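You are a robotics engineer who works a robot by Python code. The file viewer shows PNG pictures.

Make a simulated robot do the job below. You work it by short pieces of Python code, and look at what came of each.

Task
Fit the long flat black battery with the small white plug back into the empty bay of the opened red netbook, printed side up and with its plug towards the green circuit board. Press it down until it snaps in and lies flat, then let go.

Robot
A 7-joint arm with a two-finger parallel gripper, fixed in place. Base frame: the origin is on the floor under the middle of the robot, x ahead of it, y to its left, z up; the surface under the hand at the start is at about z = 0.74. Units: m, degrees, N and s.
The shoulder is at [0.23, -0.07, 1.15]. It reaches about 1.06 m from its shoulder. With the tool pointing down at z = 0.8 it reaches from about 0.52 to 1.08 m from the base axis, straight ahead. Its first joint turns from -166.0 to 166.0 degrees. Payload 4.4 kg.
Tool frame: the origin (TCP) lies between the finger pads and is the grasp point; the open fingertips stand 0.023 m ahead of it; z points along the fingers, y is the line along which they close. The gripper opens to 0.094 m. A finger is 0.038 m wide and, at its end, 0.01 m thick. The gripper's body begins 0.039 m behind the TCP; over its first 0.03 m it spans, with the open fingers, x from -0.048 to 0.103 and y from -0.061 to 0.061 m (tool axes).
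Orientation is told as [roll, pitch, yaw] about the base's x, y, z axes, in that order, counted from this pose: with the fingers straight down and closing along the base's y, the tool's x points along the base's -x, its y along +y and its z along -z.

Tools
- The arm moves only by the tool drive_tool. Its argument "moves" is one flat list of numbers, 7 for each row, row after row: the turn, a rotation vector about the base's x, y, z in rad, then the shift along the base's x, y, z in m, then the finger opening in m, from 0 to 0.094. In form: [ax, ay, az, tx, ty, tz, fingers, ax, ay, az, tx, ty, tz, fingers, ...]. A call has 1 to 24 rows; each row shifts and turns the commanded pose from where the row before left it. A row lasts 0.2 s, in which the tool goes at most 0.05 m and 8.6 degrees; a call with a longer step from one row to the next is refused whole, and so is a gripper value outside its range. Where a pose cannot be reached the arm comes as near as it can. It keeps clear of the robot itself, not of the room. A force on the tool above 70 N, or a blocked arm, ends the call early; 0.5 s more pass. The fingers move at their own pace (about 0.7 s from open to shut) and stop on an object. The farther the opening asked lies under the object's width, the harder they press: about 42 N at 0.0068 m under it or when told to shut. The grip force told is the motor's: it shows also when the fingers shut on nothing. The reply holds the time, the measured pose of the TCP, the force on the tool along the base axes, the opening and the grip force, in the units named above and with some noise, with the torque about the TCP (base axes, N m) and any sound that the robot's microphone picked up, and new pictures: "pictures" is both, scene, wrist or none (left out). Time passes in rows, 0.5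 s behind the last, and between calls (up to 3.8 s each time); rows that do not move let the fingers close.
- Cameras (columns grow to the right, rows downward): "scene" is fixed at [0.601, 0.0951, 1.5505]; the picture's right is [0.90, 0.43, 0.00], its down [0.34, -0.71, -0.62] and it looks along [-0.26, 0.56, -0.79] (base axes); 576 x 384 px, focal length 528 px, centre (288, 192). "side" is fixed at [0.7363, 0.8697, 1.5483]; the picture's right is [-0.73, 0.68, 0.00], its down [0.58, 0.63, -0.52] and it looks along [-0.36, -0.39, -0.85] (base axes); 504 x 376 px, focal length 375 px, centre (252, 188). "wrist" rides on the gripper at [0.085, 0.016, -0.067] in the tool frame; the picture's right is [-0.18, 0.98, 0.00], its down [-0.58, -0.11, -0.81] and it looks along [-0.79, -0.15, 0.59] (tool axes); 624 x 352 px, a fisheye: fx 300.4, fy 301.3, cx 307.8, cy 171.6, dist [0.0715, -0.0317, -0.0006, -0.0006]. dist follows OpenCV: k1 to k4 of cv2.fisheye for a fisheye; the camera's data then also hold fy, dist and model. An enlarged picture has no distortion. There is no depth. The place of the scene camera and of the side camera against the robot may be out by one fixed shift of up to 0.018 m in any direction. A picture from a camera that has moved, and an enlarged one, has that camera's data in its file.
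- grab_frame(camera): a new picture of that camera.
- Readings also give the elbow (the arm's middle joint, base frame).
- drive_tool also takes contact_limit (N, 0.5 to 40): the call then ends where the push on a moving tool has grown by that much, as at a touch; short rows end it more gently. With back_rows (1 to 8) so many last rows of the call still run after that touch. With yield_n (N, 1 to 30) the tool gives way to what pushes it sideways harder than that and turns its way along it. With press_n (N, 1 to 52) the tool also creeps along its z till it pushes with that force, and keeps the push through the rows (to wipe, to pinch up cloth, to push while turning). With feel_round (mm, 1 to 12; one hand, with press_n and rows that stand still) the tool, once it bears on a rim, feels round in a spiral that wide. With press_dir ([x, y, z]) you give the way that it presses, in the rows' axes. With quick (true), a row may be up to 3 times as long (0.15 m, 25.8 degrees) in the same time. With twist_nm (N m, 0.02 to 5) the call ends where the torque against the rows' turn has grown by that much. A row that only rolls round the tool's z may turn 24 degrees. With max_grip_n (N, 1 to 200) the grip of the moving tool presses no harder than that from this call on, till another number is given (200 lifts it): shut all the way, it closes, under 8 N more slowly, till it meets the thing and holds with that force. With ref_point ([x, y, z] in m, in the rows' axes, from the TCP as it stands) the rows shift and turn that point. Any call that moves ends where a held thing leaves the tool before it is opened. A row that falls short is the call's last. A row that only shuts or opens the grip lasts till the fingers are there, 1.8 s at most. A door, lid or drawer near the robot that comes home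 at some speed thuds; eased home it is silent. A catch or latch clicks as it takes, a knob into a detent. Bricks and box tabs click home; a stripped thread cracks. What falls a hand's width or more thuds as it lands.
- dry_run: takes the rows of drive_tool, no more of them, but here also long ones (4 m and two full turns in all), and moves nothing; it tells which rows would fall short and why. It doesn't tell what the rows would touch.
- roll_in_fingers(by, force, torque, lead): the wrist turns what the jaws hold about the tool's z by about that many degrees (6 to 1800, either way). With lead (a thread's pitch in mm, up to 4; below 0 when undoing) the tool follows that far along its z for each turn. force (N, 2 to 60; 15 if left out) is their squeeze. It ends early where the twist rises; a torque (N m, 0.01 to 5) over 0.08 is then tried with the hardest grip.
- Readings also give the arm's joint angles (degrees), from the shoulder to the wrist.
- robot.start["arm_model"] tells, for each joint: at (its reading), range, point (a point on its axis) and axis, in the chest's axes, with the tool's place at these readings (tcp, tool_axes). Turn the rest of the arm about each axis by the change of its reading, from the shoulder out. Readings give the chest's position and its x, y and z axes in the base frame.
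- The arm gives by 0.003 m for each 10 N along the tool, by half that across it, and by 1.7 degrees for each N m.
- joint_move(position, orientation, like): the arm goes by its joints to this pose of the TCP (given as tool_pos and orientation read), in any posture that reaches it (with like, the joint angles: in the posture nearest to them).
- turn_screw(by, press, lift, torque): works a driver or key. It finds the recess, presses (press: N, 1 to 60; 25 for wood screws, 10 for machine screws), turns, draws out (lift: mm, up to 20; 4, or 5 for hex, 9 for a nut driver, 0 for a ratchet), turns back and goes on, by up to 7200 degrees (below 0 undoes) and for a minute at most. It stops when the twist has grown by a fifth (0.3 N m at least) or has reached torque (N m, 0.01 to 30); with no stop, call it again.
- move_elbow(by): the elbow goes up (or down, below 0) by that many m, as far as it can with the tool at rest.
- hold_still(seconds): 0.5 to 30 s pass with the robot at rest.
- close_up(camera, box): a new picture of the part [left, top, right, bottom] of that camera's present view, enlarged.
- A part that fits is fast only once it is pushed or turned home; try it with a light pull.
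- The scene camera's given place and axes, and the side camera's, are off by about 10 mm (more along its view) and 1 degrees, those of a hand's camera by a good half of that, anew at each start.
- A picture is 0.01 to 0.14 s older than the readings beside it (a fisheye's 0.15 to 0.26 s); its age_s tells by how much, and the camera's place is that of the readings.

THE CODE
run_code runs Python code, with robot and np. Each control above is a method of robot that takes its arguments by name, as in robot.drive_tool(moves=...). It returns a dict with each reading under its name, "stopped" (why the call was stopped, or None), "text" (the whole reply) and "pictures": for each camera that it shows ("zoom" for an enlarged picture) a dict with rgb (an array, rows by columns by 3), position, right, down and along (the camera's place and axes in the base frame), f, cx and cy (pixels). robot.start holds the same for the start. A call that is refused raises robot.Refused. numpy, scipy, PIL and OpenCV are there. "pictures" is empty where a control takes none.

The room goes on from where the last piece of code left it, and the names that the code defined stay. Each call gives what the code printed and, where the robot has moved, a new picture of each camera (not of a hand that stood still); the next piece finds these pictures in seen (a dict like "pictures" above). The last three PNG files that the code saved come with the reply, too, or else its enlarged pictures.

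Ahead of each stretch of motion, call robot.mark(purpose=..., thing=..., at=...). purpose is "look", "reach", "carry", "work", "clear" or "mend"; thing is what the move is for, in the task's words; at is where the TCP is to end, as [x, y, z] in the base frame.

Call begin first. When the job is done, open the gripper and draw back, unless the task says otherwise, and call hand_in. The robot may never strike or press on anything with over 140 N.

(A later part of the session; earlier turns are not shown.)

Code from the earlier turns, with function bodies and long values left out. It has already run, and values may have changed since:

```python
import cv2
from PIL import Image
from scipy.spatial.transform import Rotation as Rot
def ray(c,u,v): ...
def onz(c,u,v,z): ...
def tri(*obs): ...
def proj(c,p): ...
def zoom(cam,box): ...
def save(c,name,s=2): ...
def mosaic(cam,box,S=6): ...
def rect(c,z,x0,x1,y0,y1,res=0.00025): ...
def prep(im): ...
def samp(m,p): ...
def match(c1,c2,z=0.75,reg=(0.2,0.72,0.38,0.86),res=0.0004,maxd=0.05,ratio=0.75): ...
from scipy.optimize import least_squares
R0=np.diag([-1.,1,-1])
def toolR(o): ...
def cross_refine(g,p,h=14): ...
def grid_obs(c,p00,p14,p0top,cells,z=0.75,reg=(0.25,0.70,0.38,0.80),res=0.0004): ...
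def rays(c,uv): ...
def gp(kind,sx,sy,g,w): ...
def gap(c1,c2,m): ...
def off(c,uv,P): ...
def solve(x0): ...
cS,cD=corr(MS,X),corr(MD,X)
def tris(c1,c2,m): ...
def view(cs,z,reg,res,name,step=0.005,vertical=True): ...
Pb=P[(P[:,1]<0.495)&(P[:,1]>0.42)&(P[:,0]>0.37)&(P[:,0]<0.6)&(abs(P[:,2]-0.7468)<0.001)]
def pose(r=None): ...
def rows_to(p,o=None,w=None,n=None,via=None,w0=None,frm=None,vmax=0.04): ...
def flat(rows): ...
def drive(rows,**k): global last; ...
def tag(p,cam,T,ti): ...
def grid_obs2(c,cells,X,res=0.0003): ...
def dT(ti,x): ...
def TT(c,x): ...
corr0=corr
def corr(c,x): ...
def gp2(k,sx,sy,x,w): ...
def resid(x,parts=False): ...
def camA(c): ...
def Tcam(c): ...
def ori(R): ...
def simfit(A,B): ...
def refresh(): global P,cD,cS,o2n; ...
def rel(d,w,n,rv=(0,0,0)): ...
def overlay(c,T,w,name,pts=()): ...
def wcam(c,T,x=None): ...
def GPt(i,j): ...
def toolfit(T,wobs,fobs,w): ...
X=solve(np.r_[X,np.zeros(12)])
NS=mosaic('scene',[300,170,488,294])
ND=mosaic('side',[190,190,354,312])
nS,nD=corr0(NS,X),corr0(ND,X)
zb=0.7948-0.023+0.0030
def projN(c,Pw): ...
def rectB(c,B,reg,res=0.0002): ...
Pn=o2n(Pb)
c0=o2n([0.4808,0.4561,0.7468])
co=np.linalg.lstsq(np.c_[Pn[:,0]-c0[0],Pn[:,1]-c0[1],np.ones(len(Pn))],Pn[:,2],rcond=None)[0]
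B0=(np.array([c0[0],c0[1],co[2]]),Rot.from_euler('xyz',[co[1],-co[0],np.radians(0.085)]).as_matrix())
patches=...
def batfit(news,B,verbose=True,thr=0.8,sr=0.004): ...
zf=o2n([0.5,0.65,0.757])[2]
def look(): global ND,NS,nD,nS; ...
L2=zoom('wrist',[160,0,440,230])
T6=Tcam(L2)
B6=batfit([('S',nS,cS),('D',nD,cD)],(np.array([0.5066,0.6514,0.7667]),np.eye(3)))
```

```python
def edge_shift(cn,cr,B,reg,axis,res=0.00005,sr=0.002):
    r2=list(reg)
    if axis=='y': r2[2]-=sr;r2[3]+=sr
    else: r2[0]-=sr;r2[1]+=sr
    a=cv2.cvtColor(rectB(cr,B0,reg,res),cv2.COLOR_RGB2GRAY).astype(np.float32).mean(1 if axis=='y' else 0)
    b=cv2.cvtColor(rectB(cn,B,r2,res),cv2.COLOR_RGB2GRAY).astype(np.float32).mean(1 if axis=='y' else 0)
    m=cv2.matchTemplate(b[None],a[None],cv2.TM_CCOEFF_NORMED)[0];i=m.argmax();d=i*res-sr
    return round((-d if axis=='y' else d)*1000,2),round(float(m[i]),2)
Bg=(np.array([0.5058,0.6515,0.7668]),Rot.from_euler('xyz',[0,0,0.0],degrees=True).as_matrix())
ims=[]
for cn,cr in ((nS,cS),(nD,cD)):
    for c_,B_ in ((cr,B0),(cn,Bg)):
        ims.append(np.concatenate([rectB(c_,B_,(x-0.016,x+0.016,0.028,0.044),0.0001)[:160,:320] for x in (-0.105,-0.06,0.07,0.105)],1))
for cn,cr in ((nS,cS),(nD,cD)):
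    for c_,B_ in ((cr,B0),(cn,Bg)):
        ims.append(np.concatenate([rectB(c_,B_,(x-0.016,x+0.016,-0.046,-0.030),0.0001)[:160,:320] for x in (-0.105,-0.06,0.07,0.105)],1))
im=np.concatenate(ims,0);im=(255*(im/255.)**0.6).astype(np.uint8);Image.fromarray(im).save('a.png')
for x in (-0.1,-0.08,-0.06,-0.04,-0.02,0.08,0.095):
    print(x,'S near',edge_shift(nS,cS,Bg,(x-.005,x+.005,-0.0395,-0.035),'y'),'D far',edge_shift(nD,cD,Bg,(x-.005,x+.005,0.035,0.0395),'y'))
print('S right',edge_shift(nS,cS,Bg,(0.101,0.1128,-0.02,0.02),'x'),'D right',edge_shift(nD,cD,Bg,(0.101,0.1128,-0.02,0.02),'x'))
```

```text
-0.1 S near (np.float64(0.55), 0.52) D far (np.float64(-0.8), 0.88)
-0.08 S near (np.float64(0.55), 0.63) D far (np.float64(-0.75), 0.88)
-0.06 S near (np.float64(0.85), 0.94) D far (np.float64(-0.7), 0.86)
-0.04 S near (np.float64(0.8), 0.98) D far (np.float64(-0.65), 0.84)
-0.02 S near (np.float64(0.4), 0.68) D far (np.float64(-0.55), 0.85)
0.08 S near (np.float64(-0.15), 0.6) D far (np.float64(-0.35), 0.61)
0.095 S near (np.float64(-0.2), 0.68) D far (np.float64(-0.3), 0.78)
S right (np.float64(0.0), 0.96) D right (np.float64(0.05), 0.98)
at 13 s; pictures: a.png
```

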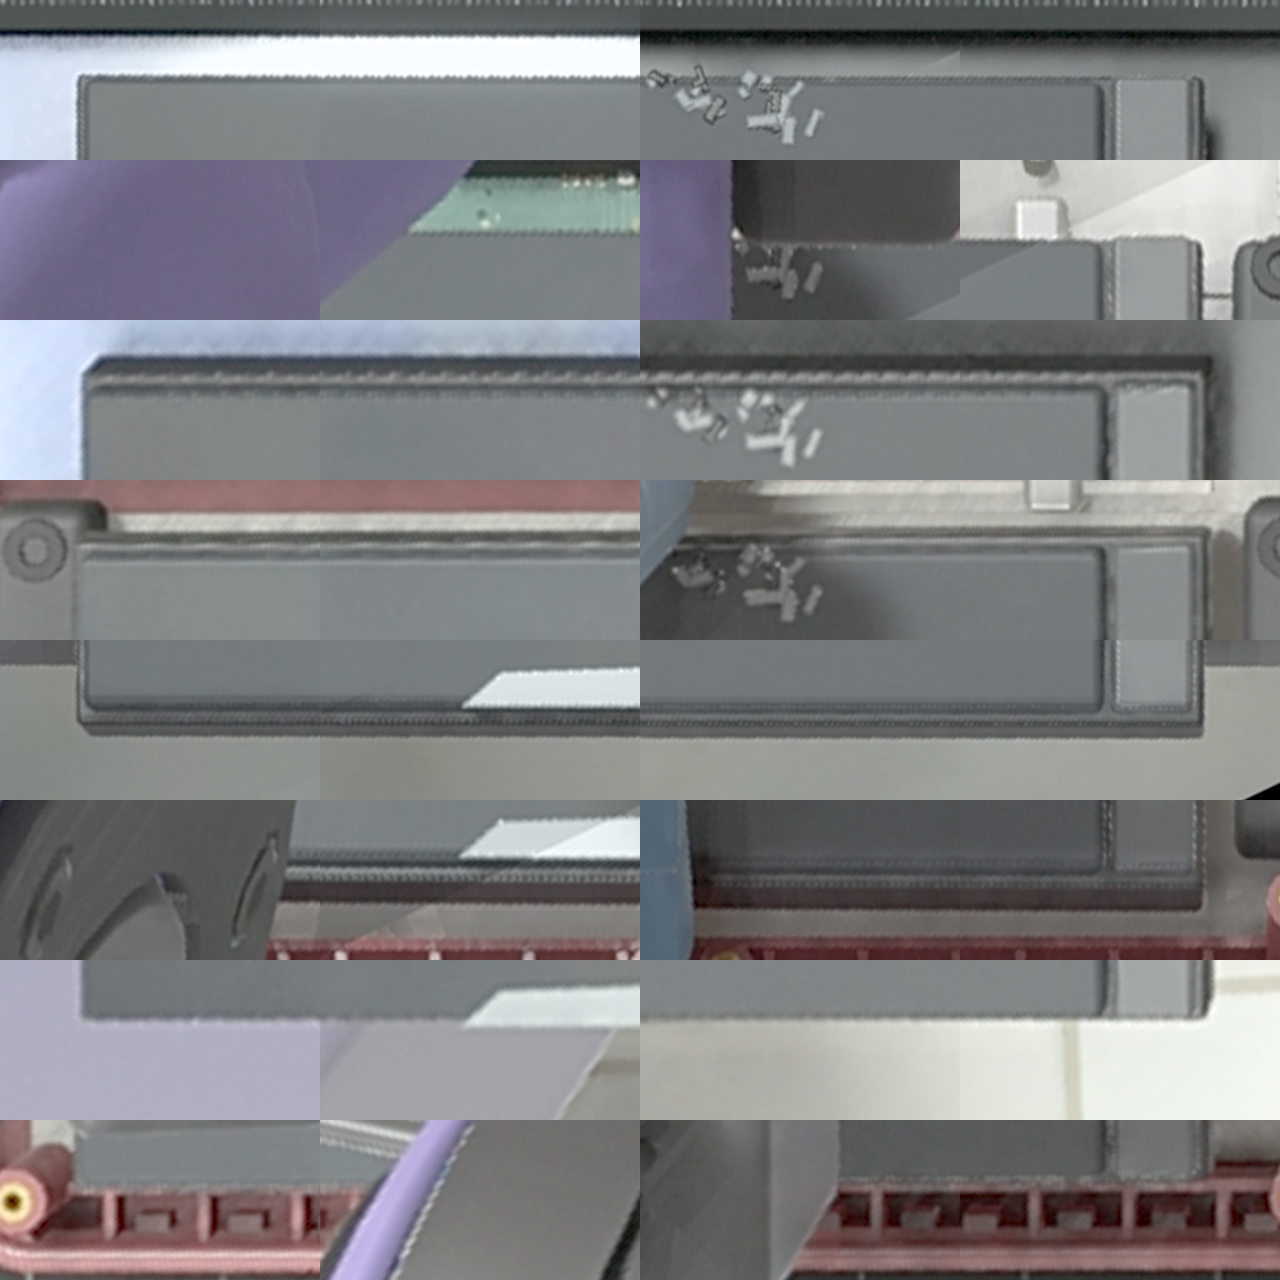

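```python
rows=[[0,0,0,0.0010,0.0003,0,0.0],[0,np.radians(-0.2),0,0.0002,0.0001,-0.0005,0.0],[0,np.radians(-0.2),0,0,0,-0.001,0.0]]+[[0,0,0,0,0,-0.001,0.0]]*6
r7=drive(rows,contact_limit=4)
last=robot.hold_still(seconds=0.5);print(last['text'])
look()
L3=zoom('wrist',[160,0,440,230]);T7=Tcam(L3);print(T7[0],ori(T7[1]))
B7=batfit([('S',nS,cS),('D',nD,cD)],(np.array([0.5066,0.6514,0.763]),np.eye(3)))
view([nS,nD],B7[0][2],(0.37,0.645,0.595,0.715),0.00022,'a.png');save(L3,'b.png')
```

```text
t: 15.3
tool_pos: [0.5476, 0.6519, 0.7836]
orientation: [0.4, 0.2, 0.0]
wrist_force: [0.6, 1.0, -0.9]
ft_torque: [0.05, -0.03, -0.03]
grip_width: 0.0747
grasp_force: 27.8
joint angles: [-59.1, 77.0, 15.3, 58.4, -20.3, 46.5, 76.8]
elbow: [0.4602, 0.3342, 1.2162]
joints allow a turn about the tool's z of: [120.0, -270.0]
chest position: [0.2319, 0.0022, 1.1495]
chest axes: [[1.0, 0.0, -0.0012], [0.0, 1.0, -0.0011], [0.0012, 0.0011, 1.0]]
stopped in row 8: the force on the tool changed by as much as was asked; the commanded pose now lies on the row's line, as far along as the tool got
t: 15.8
tool_pos: [0.5478, 0.6517, 0.784]
orientation: [-0.1, -0.1, 0.0]
wrist_force: [-0.6, 0.0, -0.3]
mean force: [0.37, 0.15, -0.79]
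ft_torque: [0.02, 0.02, -0.01]
grip_width: 0.0747
grasp_force: 27.6
joint angles: [-59.3, 77.0, 15.1, 58.2, -20.4, 47.0, 77.0]
elbow: [0.4566, 0.3319, 1.2169]
chest position: [0.2319, 0.0022, 1.1495]
chest axes: [[1.0, 0.0, -0.0012], [0.0, 1.0, -0.0011], [0.0012, 0.0011, 1.0]]
[0.5495 0.6522 0.7841] [-0.0087 -0.096  -0.0052]
S [-0.078  0.005] 0.99 [ 0.1 -0.2]
S [-0.06   0.005] 0.99 [0.  0.3]
S [-0.048  0.008] 0.99 [-0.1  0.7]
S [-0.075 -0.016] 0.98 [-0.  -0.9]
S [-0.052 -0.016] 0.91 [-0.1 -0.3]
S [-0.056 -0.034] 0.98 [-0.2 -1.5]
S [-0.026 -0.032] 0.99 [-1.7  0.2]
S [ 0.012 -0.035] 0.95 [-0.4  0.7]
S [0.108 0.033] 0.93 [ 0.8 -0.4]
S [ 0.108 -0.033] 0.92 [-0.4 -0.3]
D [-0.096  0.009] 0.98 [ 0.  -0.1]
D [-0.078  0.005] 0.95 [-0.1 -0.1]
D [-0.06   0.005] 0.98 [-0.3  0.1]
D [-0.048  0.008] 0.99 [-0.4  0.2]
D [0.067 0.033] 0.91 [-1.7  0.3]
D [0.108 0.033] 0.98 [3.1 5.9]
battery [0.50774, 0.65189, 0.76509] [ 0.2326  0.6249 -0.0203] sd [0.0678 0.1137 0.1874 0.3776 0.1312 0.0825]
at 16 s; pictures: scene, wrist, side, a.png, b.png
```

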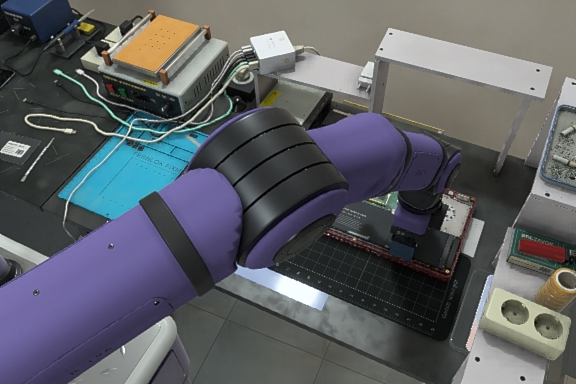

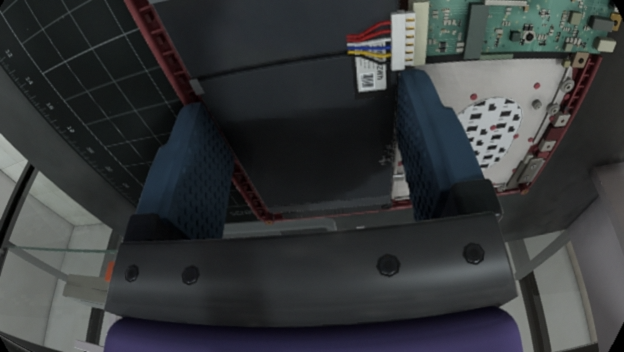

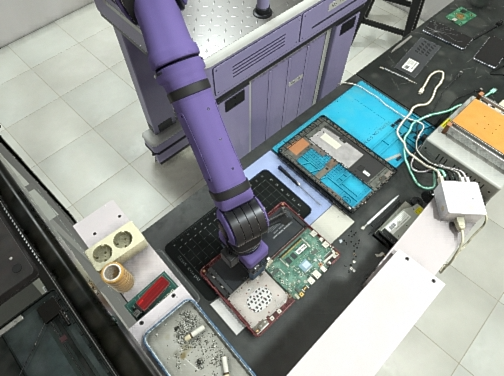

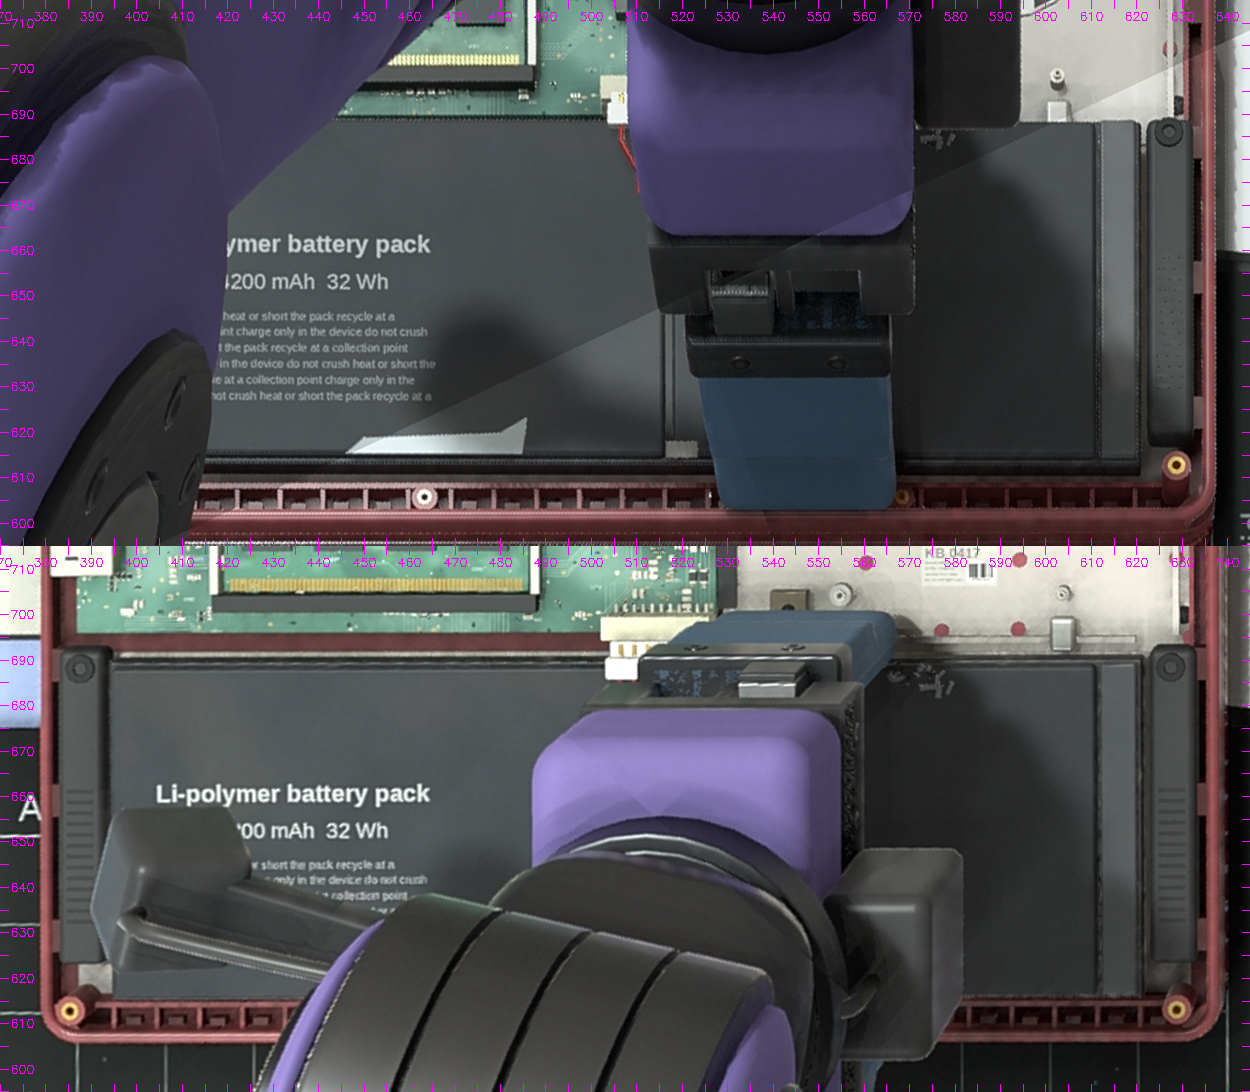

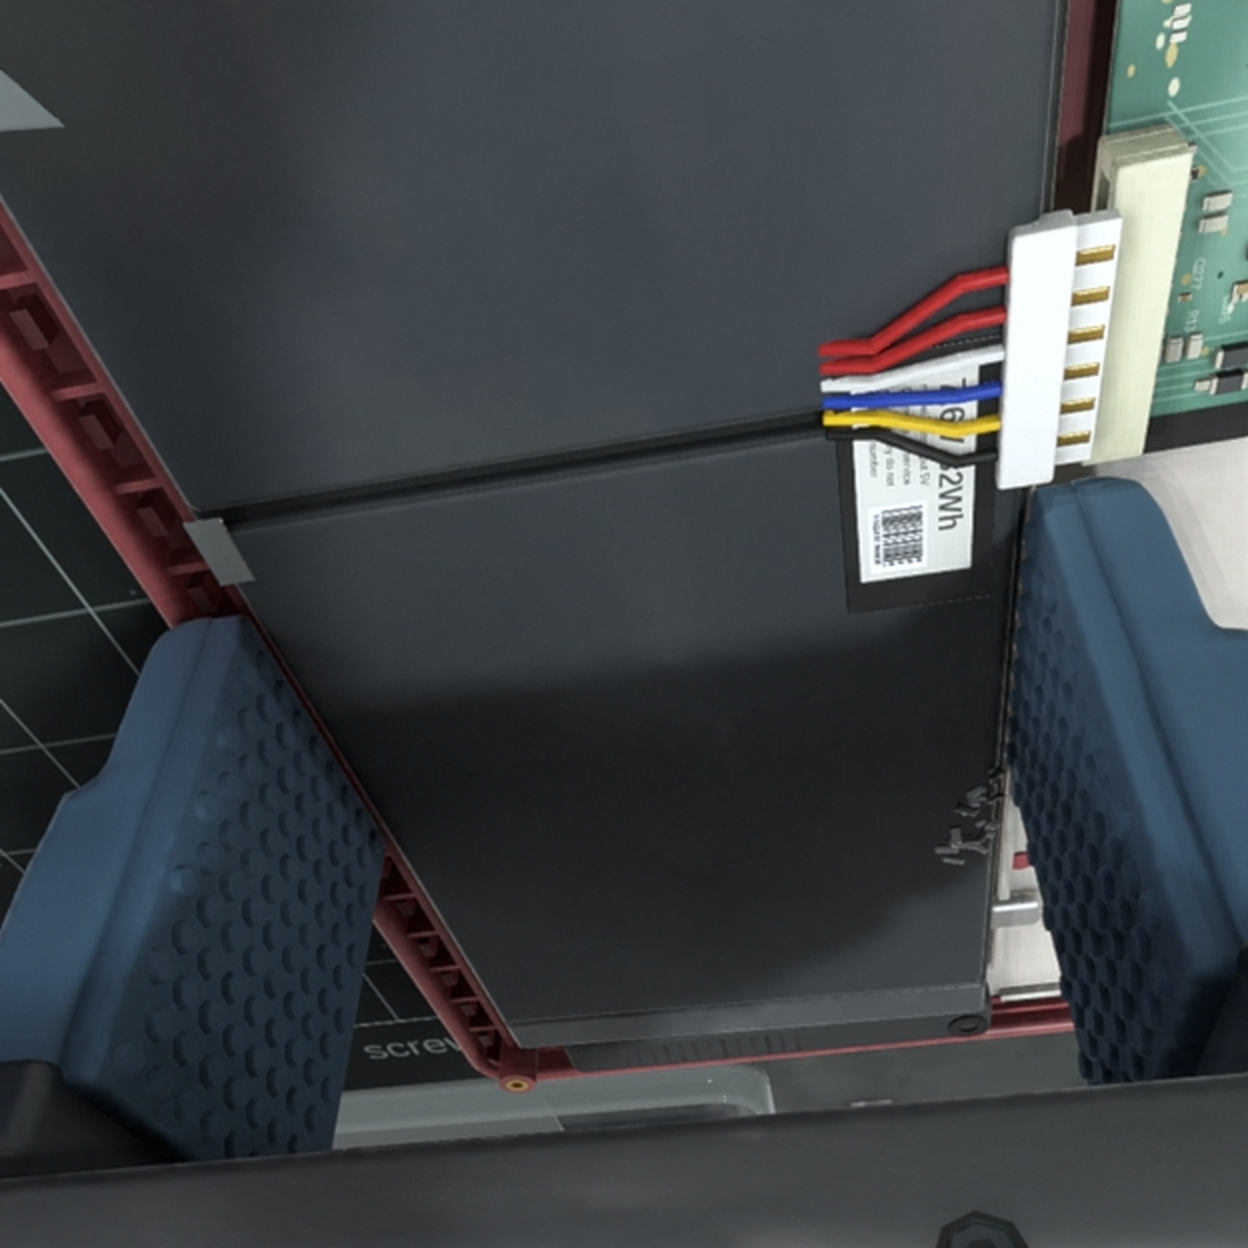

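```python
V1=tag(zoom('wrist',[370,0,450,80]),'wrist',T7,None)
V2=tag(zoom('wrist',[360,140,440,220]),'wrist',T7,None)
V3=tag(zoom('side',[220,245,304,307.67]),'side',T7,None)
save(V1,'a.png');save(V2,'b.png');save(V3,'c.png')
# in-hand change
def ih(c,T,uv,zt):
    cc=wcam(c,(np.zeros(3),R0));return onz(cc,uv[0]/2,uv[1]/2,zt)
for n,a_,b_,z in (('plug',(1115,208),(1121,219),-0.018),('label',(862,573),(864,582),-0.02),('rightfar',(985,972),(985,985),-0.02),('tab',(185,521),(185,521),-0.02),('tape',(66,125),(64,127),-0.02)):
    p=ih(L2,None,a_,z);best=min((np.linalg.norm(ih(L3,None,b_,z+d)-p-[0,0,d]),d) for d in np.arange(-0.003,0.003,0.00005));print(n,p,best)
```

```text
plug [-0.0441  0.0411 -0.018 ] (np.float64(6.086762652300639e-06), np.float64(0.0017000000000000123))
label [-0.0142  0.0225 -0.02  ] (np.float64(4.592801067859396e-05), np.float64(0.0013500000000000118))
rightfar [ 0.0604  0.037  -0.02  ] (np.float64(0.0003637572849205785), np.float64(0.0021000000000000133))
tab [-0.0313 -0.037  -0.02  ] (np.float64(1.7368905267604862e-17), np.float64(7.806255641895632e-18))
tape [-0.0615 -0.0288 -0.02  ] (np.float64(2.4825484691917102e-05), np.float64(0.00040000000000000886))
at 16 s; pictures: a.png, b.png, c.png
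```

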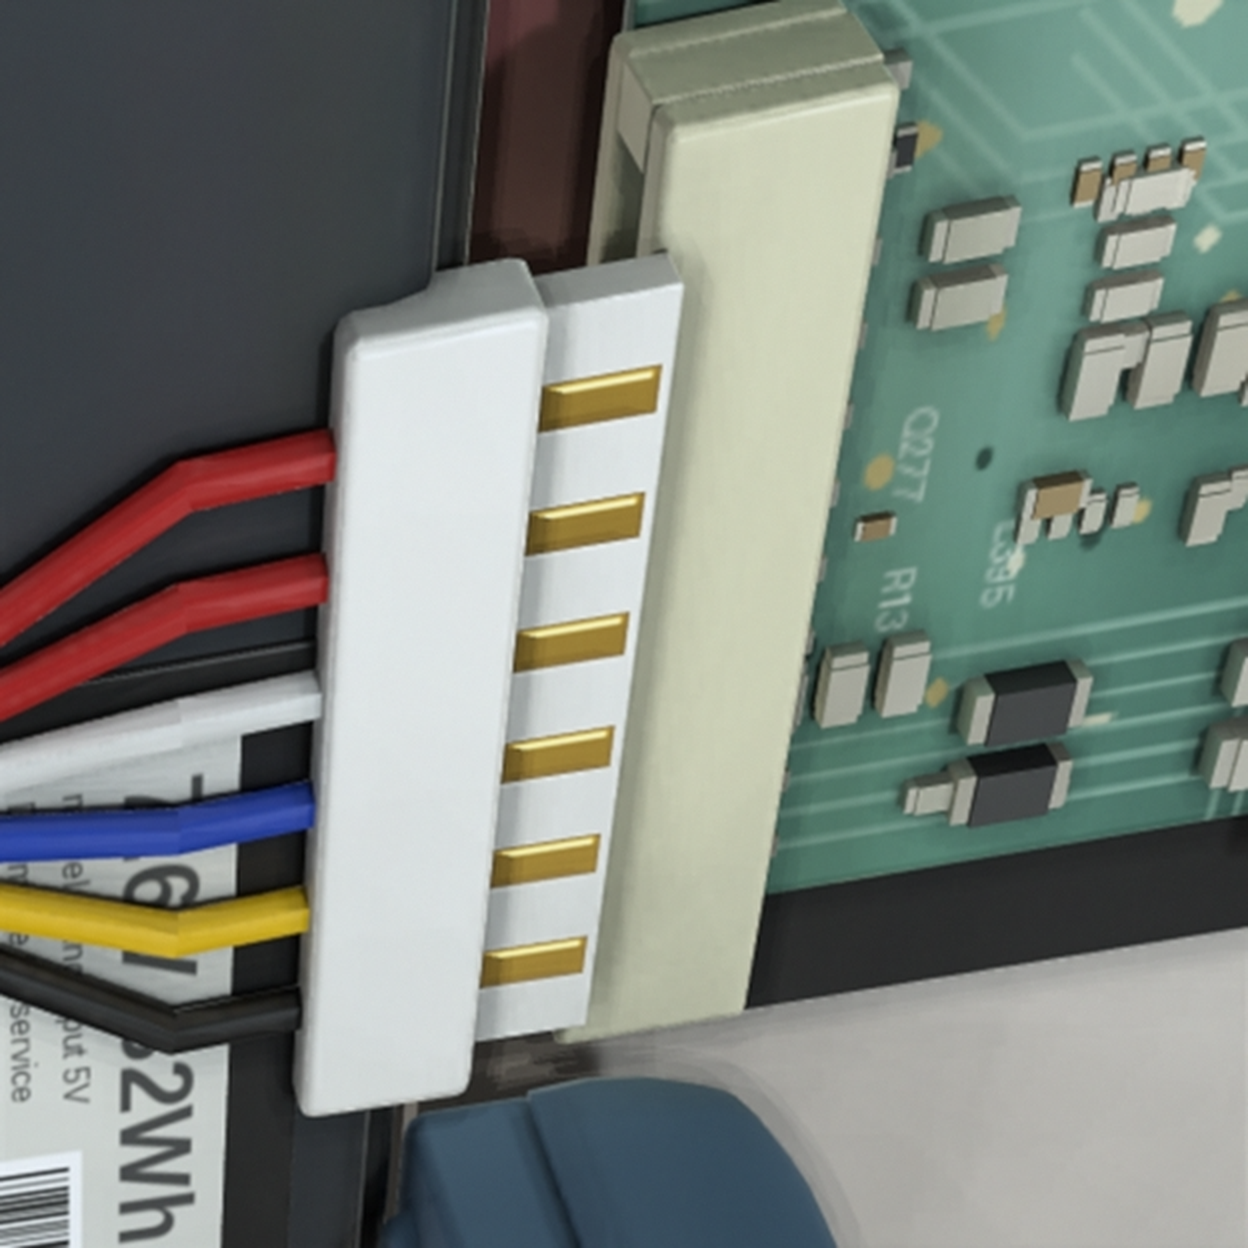

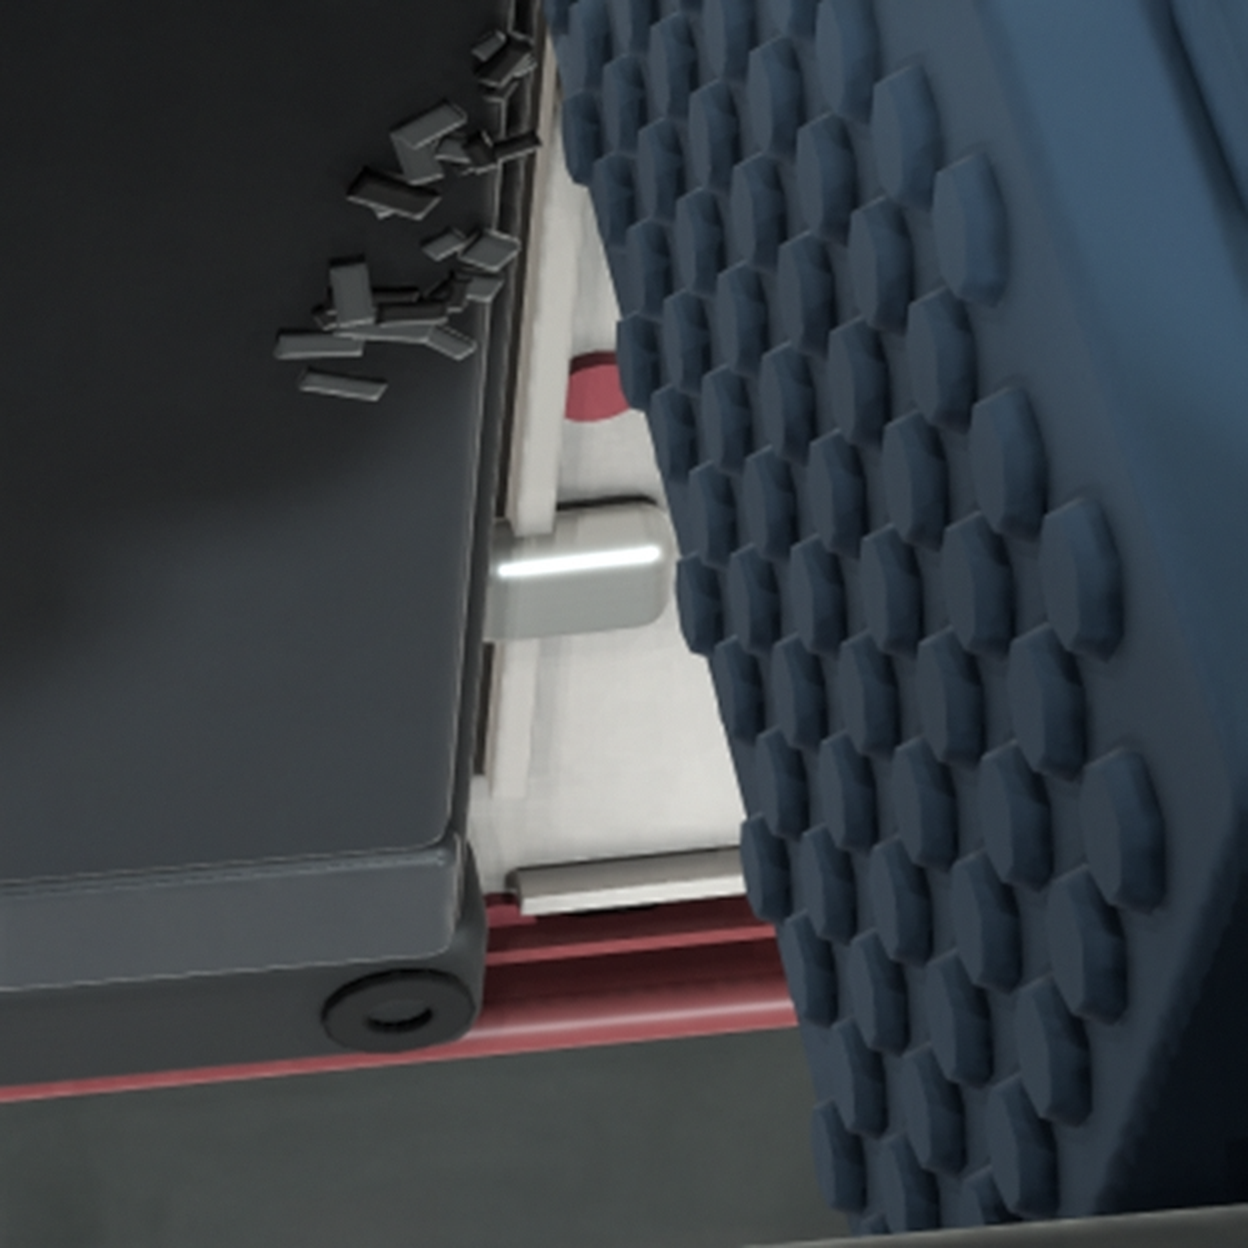

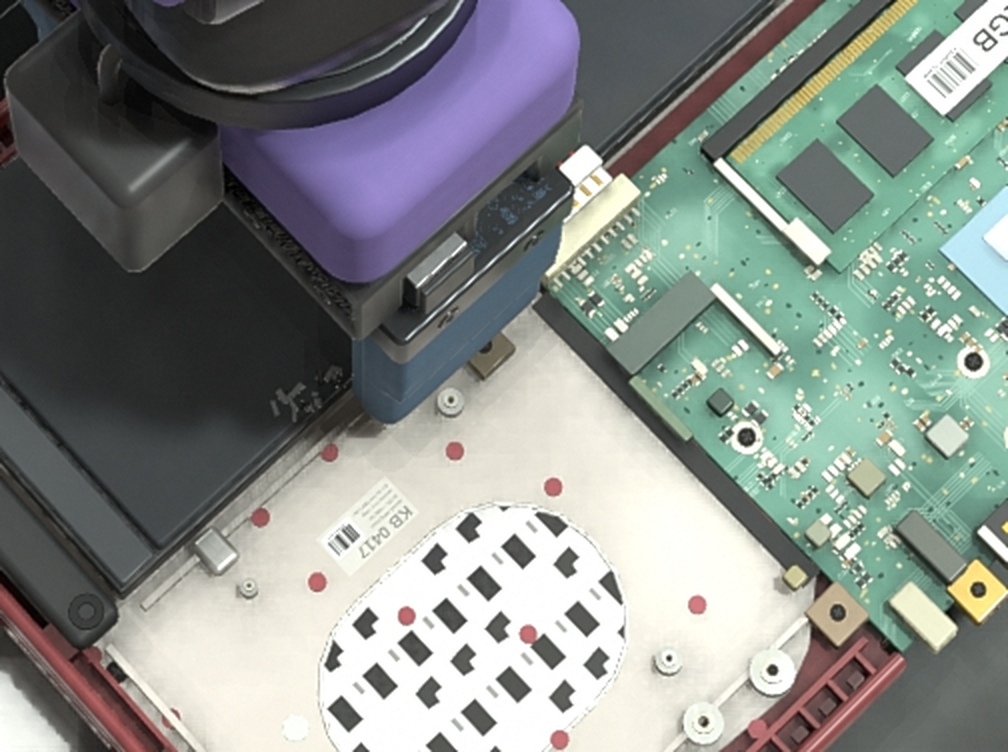

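```python
robot.mark(purpose='carry',thing='long flat black battery',at=[0.5475,0.651,0.782])
r8=drive([[0,0,0,-0.0004,-0.0004,0,0.0],[0,0,0,-0.0003,-0.0004,0,0.0]]+[[0,0,0,0,0,0,0.0]]*2)
look()
V4=tag(zoom('wrist',[370,0,450,80]),'wrist',T7,None);print(Tcam(V4)[0],ori(Tcam(V4)[1]))
def edges(Bg,name='a.png'):
    ims=[]
    for yy in ((0.028,0.044),(-0.046,-0.030)):
        for cn,cr in ((nS,cS),(nD,cD)):
            for c_,B_ in ((cr,B0),(cn,Bg)):
                ims.append(np.concatenate([rectB(c_,B_,(x-0.016,x+0.016,*yy),0.0001)[:160,:320] for x in (-0.105,-0.06,0.07,0.105)],1))
    im=np.concatenate(ims,0);im=(255*(im/255.)**0.6).astype(np.uint8);Image.fromarray(im).save(name)
B8=batfit([('S',nS,cS),('D',nD,cD)],(np.array([0.507,0.6512,0.765]),np.eye(3)))
edges((np.array([0.507,0.651,0.765]),np.eye(3)));save(V4,'b.png')
```

```text
t: 16.7
tool_pos: [0.5472, 0.6514, 0.7828]
orientation: [-0.2, -0.1, 0.0]
wrist_force: [0.3, 0.3, -1.9]
mean force: [-0.26, 0.21, -1.41]
ft_torque: [-0.01, -0.06, 0.0]
grip_width: 0.0747
grasp_force: 27.7
joint angles: [-59.3, 77.0, 15.0, 58.4, -20.4, 46.9, 77.1]
elbow: [0.4564, 0.334, 1.2176]
joints allow a turn about the tool's z of: [130.0, -270.0]
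chest position: [0.2319, 0.0022, 1.1495]
chest axes: [[1.0, 0.0, -0.0012], [0.0, 1.0, -0.0011], [0.0012, 0.0011, 1.0]]
[0.5474 0.6516 0.7843] [-0.1852 -0.139   0.0473]
S [-0.078  0.005] 0.99 [-0.1 -0.2]
S [-0.06   0.005] 0.99 [-0.1  0.3]
S [-0.048  0.008] 0.99 [-0.2  0.6]
S [-0.075 -0.016] 0.97 [-0.1 -0.7]
S [-0.052 -0.016] 0.91 [-0.1 -0.2]
S [-0.056 -0.034] 0.99 [ 0.1 -1. ]
S [-0.026 -0.032] 0.99 [-1.4  0.3]
S [ 0.012 -0.035] 0.93 [0.  0.9]
S [0.108 0.033] 0.93 [ 0.4 -0.5]
S [ 0.108 -0.033] 0.89 [-0.2 -0.3]
D [-0.096  0.009] 0.98 [ 0.1 -0.3]
D [-0.078  0.005] 0.95 [ 0.  -0.1]
D [-0.06   0.005] 0.99 [-0.1  0.1]
D [-0.048  0.008] 0.99 [-0.1  0.4]
D [0.067 0.033] 0.88 [-0.6  1.1]
battery [0.50722, 0.65088, 0.76381] [0.2881 0.6747 0.0639] sd [0.061  0.1259 0.2209 0.4005 0.1639 0.0925]
at 17 s; pictures: scene, wrist, side, a.png, b.png
```

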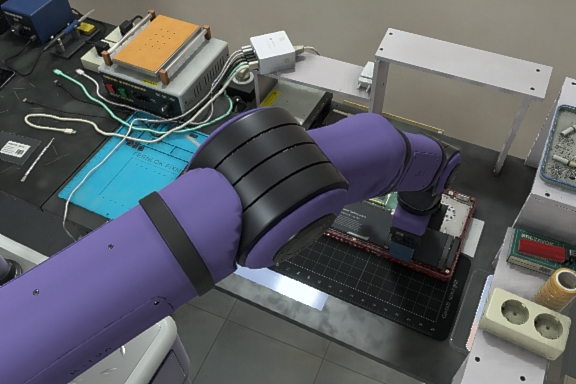

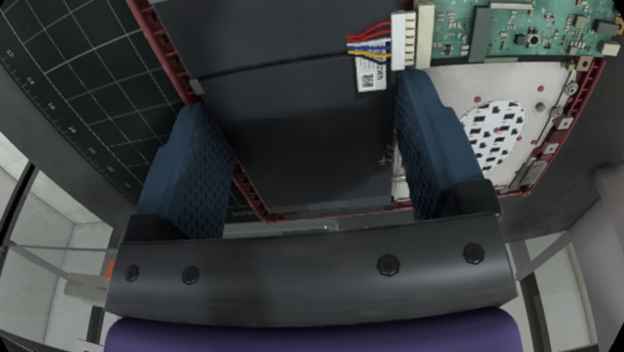

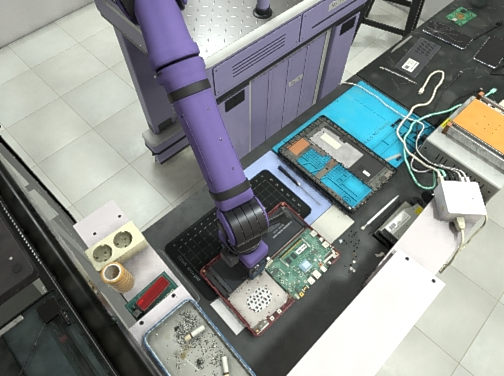

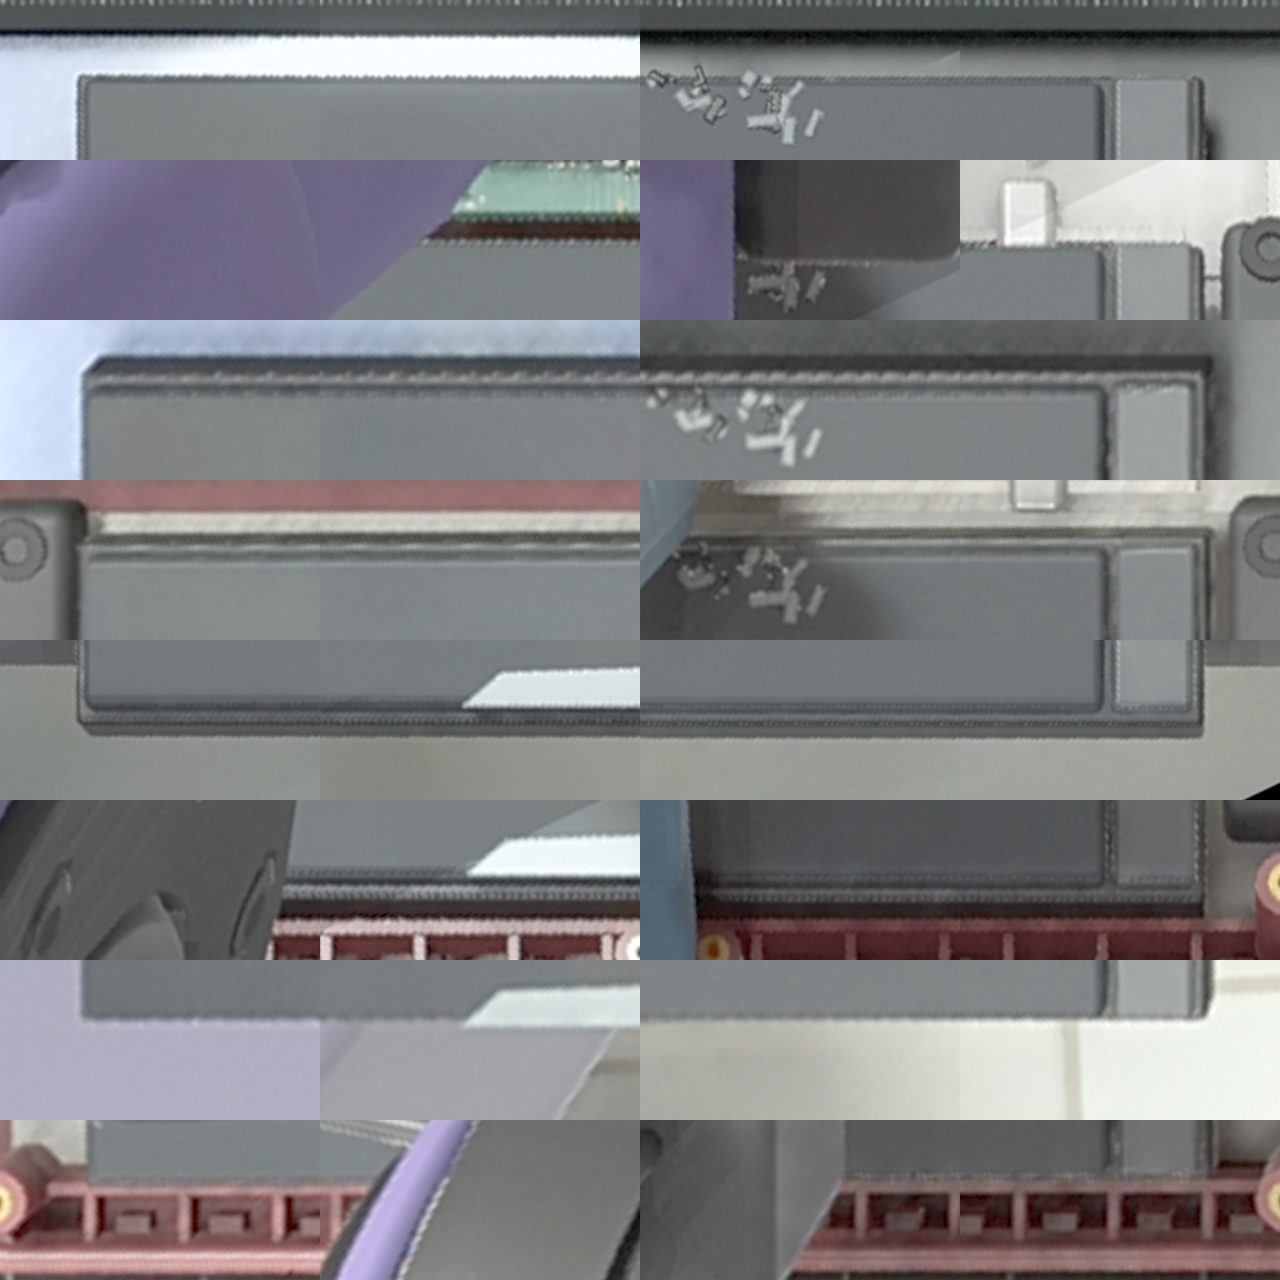

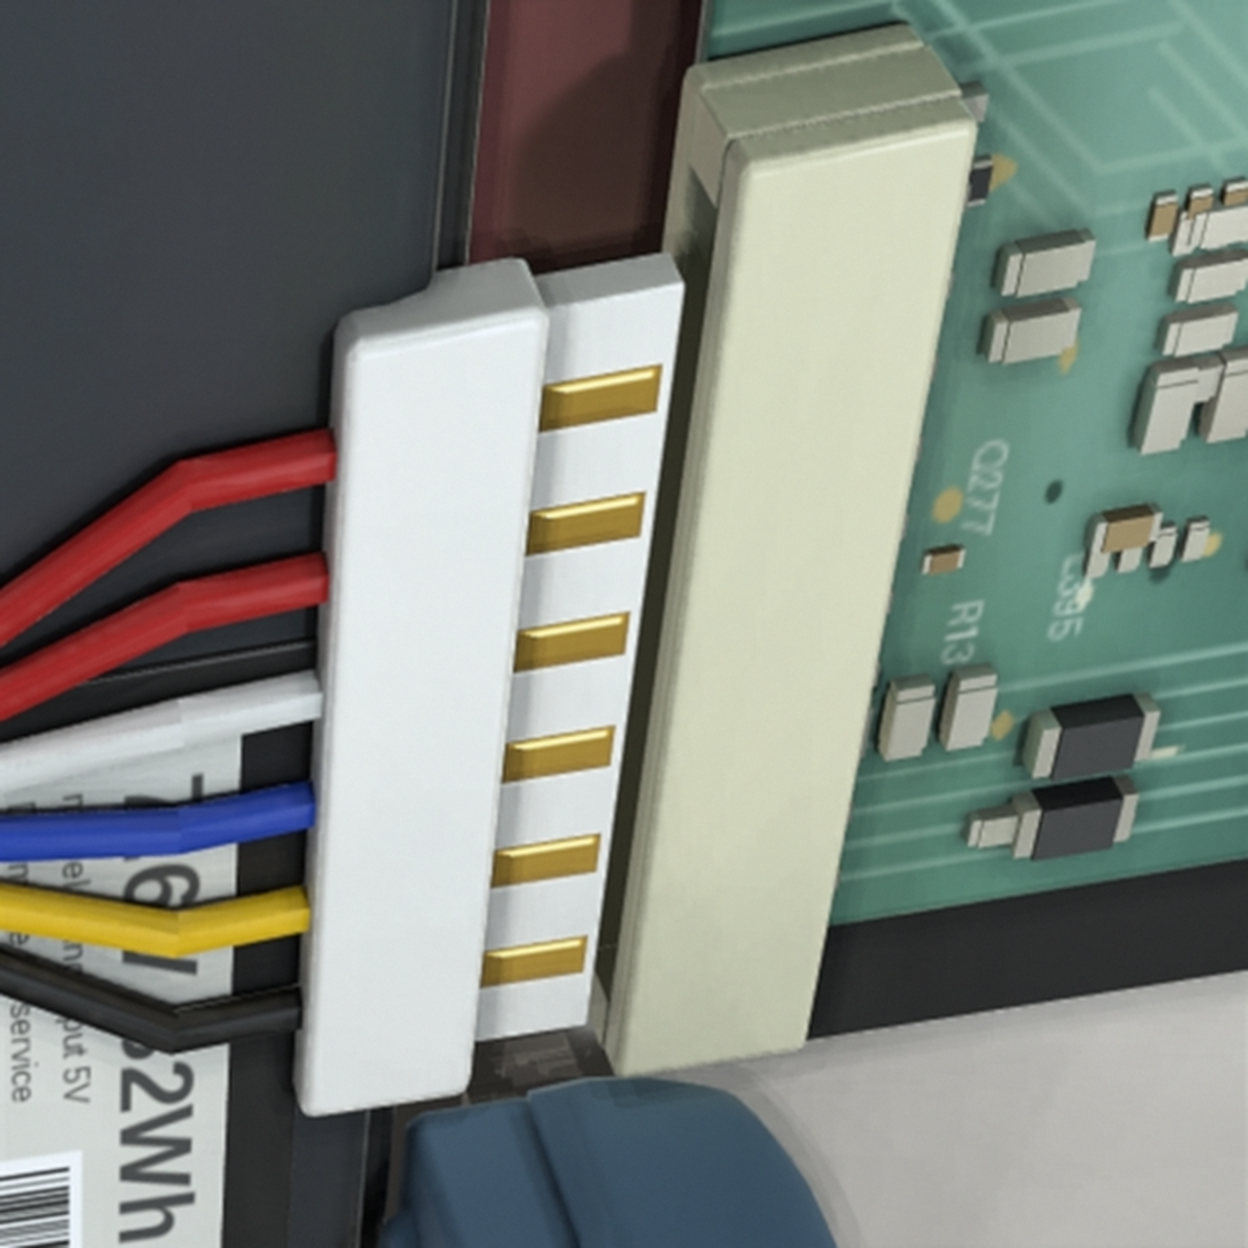

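```python
rows=[[0,np.radians(-0.15),0,0,0.0003,0,0.0],[0,np.radians(-0.15),0,0,0,-0.0003,0.0]]+[[0,0,0,0,0,-0.0005,0.0]]*5
r9=drive(rows,contact_limit=3)
last=robot.hold_still(seconds=0.5);print(last['text'])
look()
V5=tag(zoom('wrist',[370,0,450,80]),'wrist',T7,None);print(Tcam(V5)[0],ori(Tcam(V5)[1]))
B9=batfit([('S',nS,cS),('D',nD,cD)],(np.array([0.507,0.651,0.763]),np.eye(3)))
edges((np.array([0.507,0.651,0.763]),np.eye(3)));save(V5,'b.png')
```

```text
t: 18.5
tool_pos: [0.5478, 0.6528, 0.7813]
orientation: [0.0, -0.4, 0.0]
wrist_force: [0.5, -2.0, -1.2]
ft_torque: [-0.06, -0.01, -0.03]
grip_width: 0.0747
grasp_force: 27.8
joint angles: [-59.5, 77.0, 14.7, 58.5, -20.6, 46.5, 77.4]
elbow: [0.4538, 0.3405, 1.2122]
joints allow a turn about the tool's z of: [130.0, -270.0]
chest position: [0.2318, 0.0021, 1.1491]
chest axes: [[1.0, 0.0, -0.0013], [0.0, 1.0, -0.001], [0.0013, 0.001, 1.0]]
heard: snap
stopped in row 6: the force on the tool changed by as much as was asked; the commanded pose now lies on the row's line, as far along as the tool got
t: 19.0
tool_pos: [0.5478, 0.6528, 0.7814]
orientation: [-0.1, -0.3, 0.0]
wrist_force: [1.0, -1.5, -0.8]
mean force: [1.03, -1.17, -1.45]
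ft_torque: [-0.03, 0.07, 0.02]
grip_width: 0.0747
grasp_force: 27.7
joint angles: [-59.5, 77.0, 14.7, 58.5, -20.6, 46.6, 77.3]
elbow: [0.4538, 0.3405, 1.2122]
chest position: [0.2318, 0.0021, 1.1491]
chest axes: [[1.0, 0.0, -0.0013], [0.0, 1.0, -0.001], [0.0013, 0.001, 1.0]]
[0.5476 0.6506 0.7813] [-0.0301 -0.3368 -0.0056]
S [-0.078  0.005] 0.99 [ 0.  -0.2]
S [-0.06   0.005] 0.99 [-0.1  0.3]
S [-0.048  0.008] 0.99 [-0.2  0.7]
S [-0.075 -0.016] 0.98 [-0.1 -0.9]
S [-0.052 -0.016] 0.9 [-0.2 -0.3]
S [-0.056 -0.034] 0.98 [ 0.6 -0.9]
S [-0.026 -0.032] 0.99 [-1.7  0.3]
S [ 0.012 -0.035] 0.95 [-0.4  0.9]
S [0.108 0.033] 0.93 [ 0.6 -0.4]
S [ 0.108 -0.033] 0.91 [-0.2 -0.2]
D [-0.096  0.009] 0.98 [ 0.2 -0.1]
D [-0.078  0.005] 0.98 [ 0.  -0.1]
D [-0.06   0.005] 0.99 [-0.2  0. ]
D [-0.048  0.008] 0.99 [-0.4  0.2]
D [0.067 0.033] 0.92 [-1.5  0.2]
D [0.108 0.033] 0.97 [3.  6.1]
battery [0.50714, 0.65124, 0.76209] [-0.6735  0.2761 -0.0661] sd [0.0684 0.1065 0.1765 0.3646 0.1228 0.0773]
at 19 s; pictures: scene, wrist, side, a.png, b.png
```

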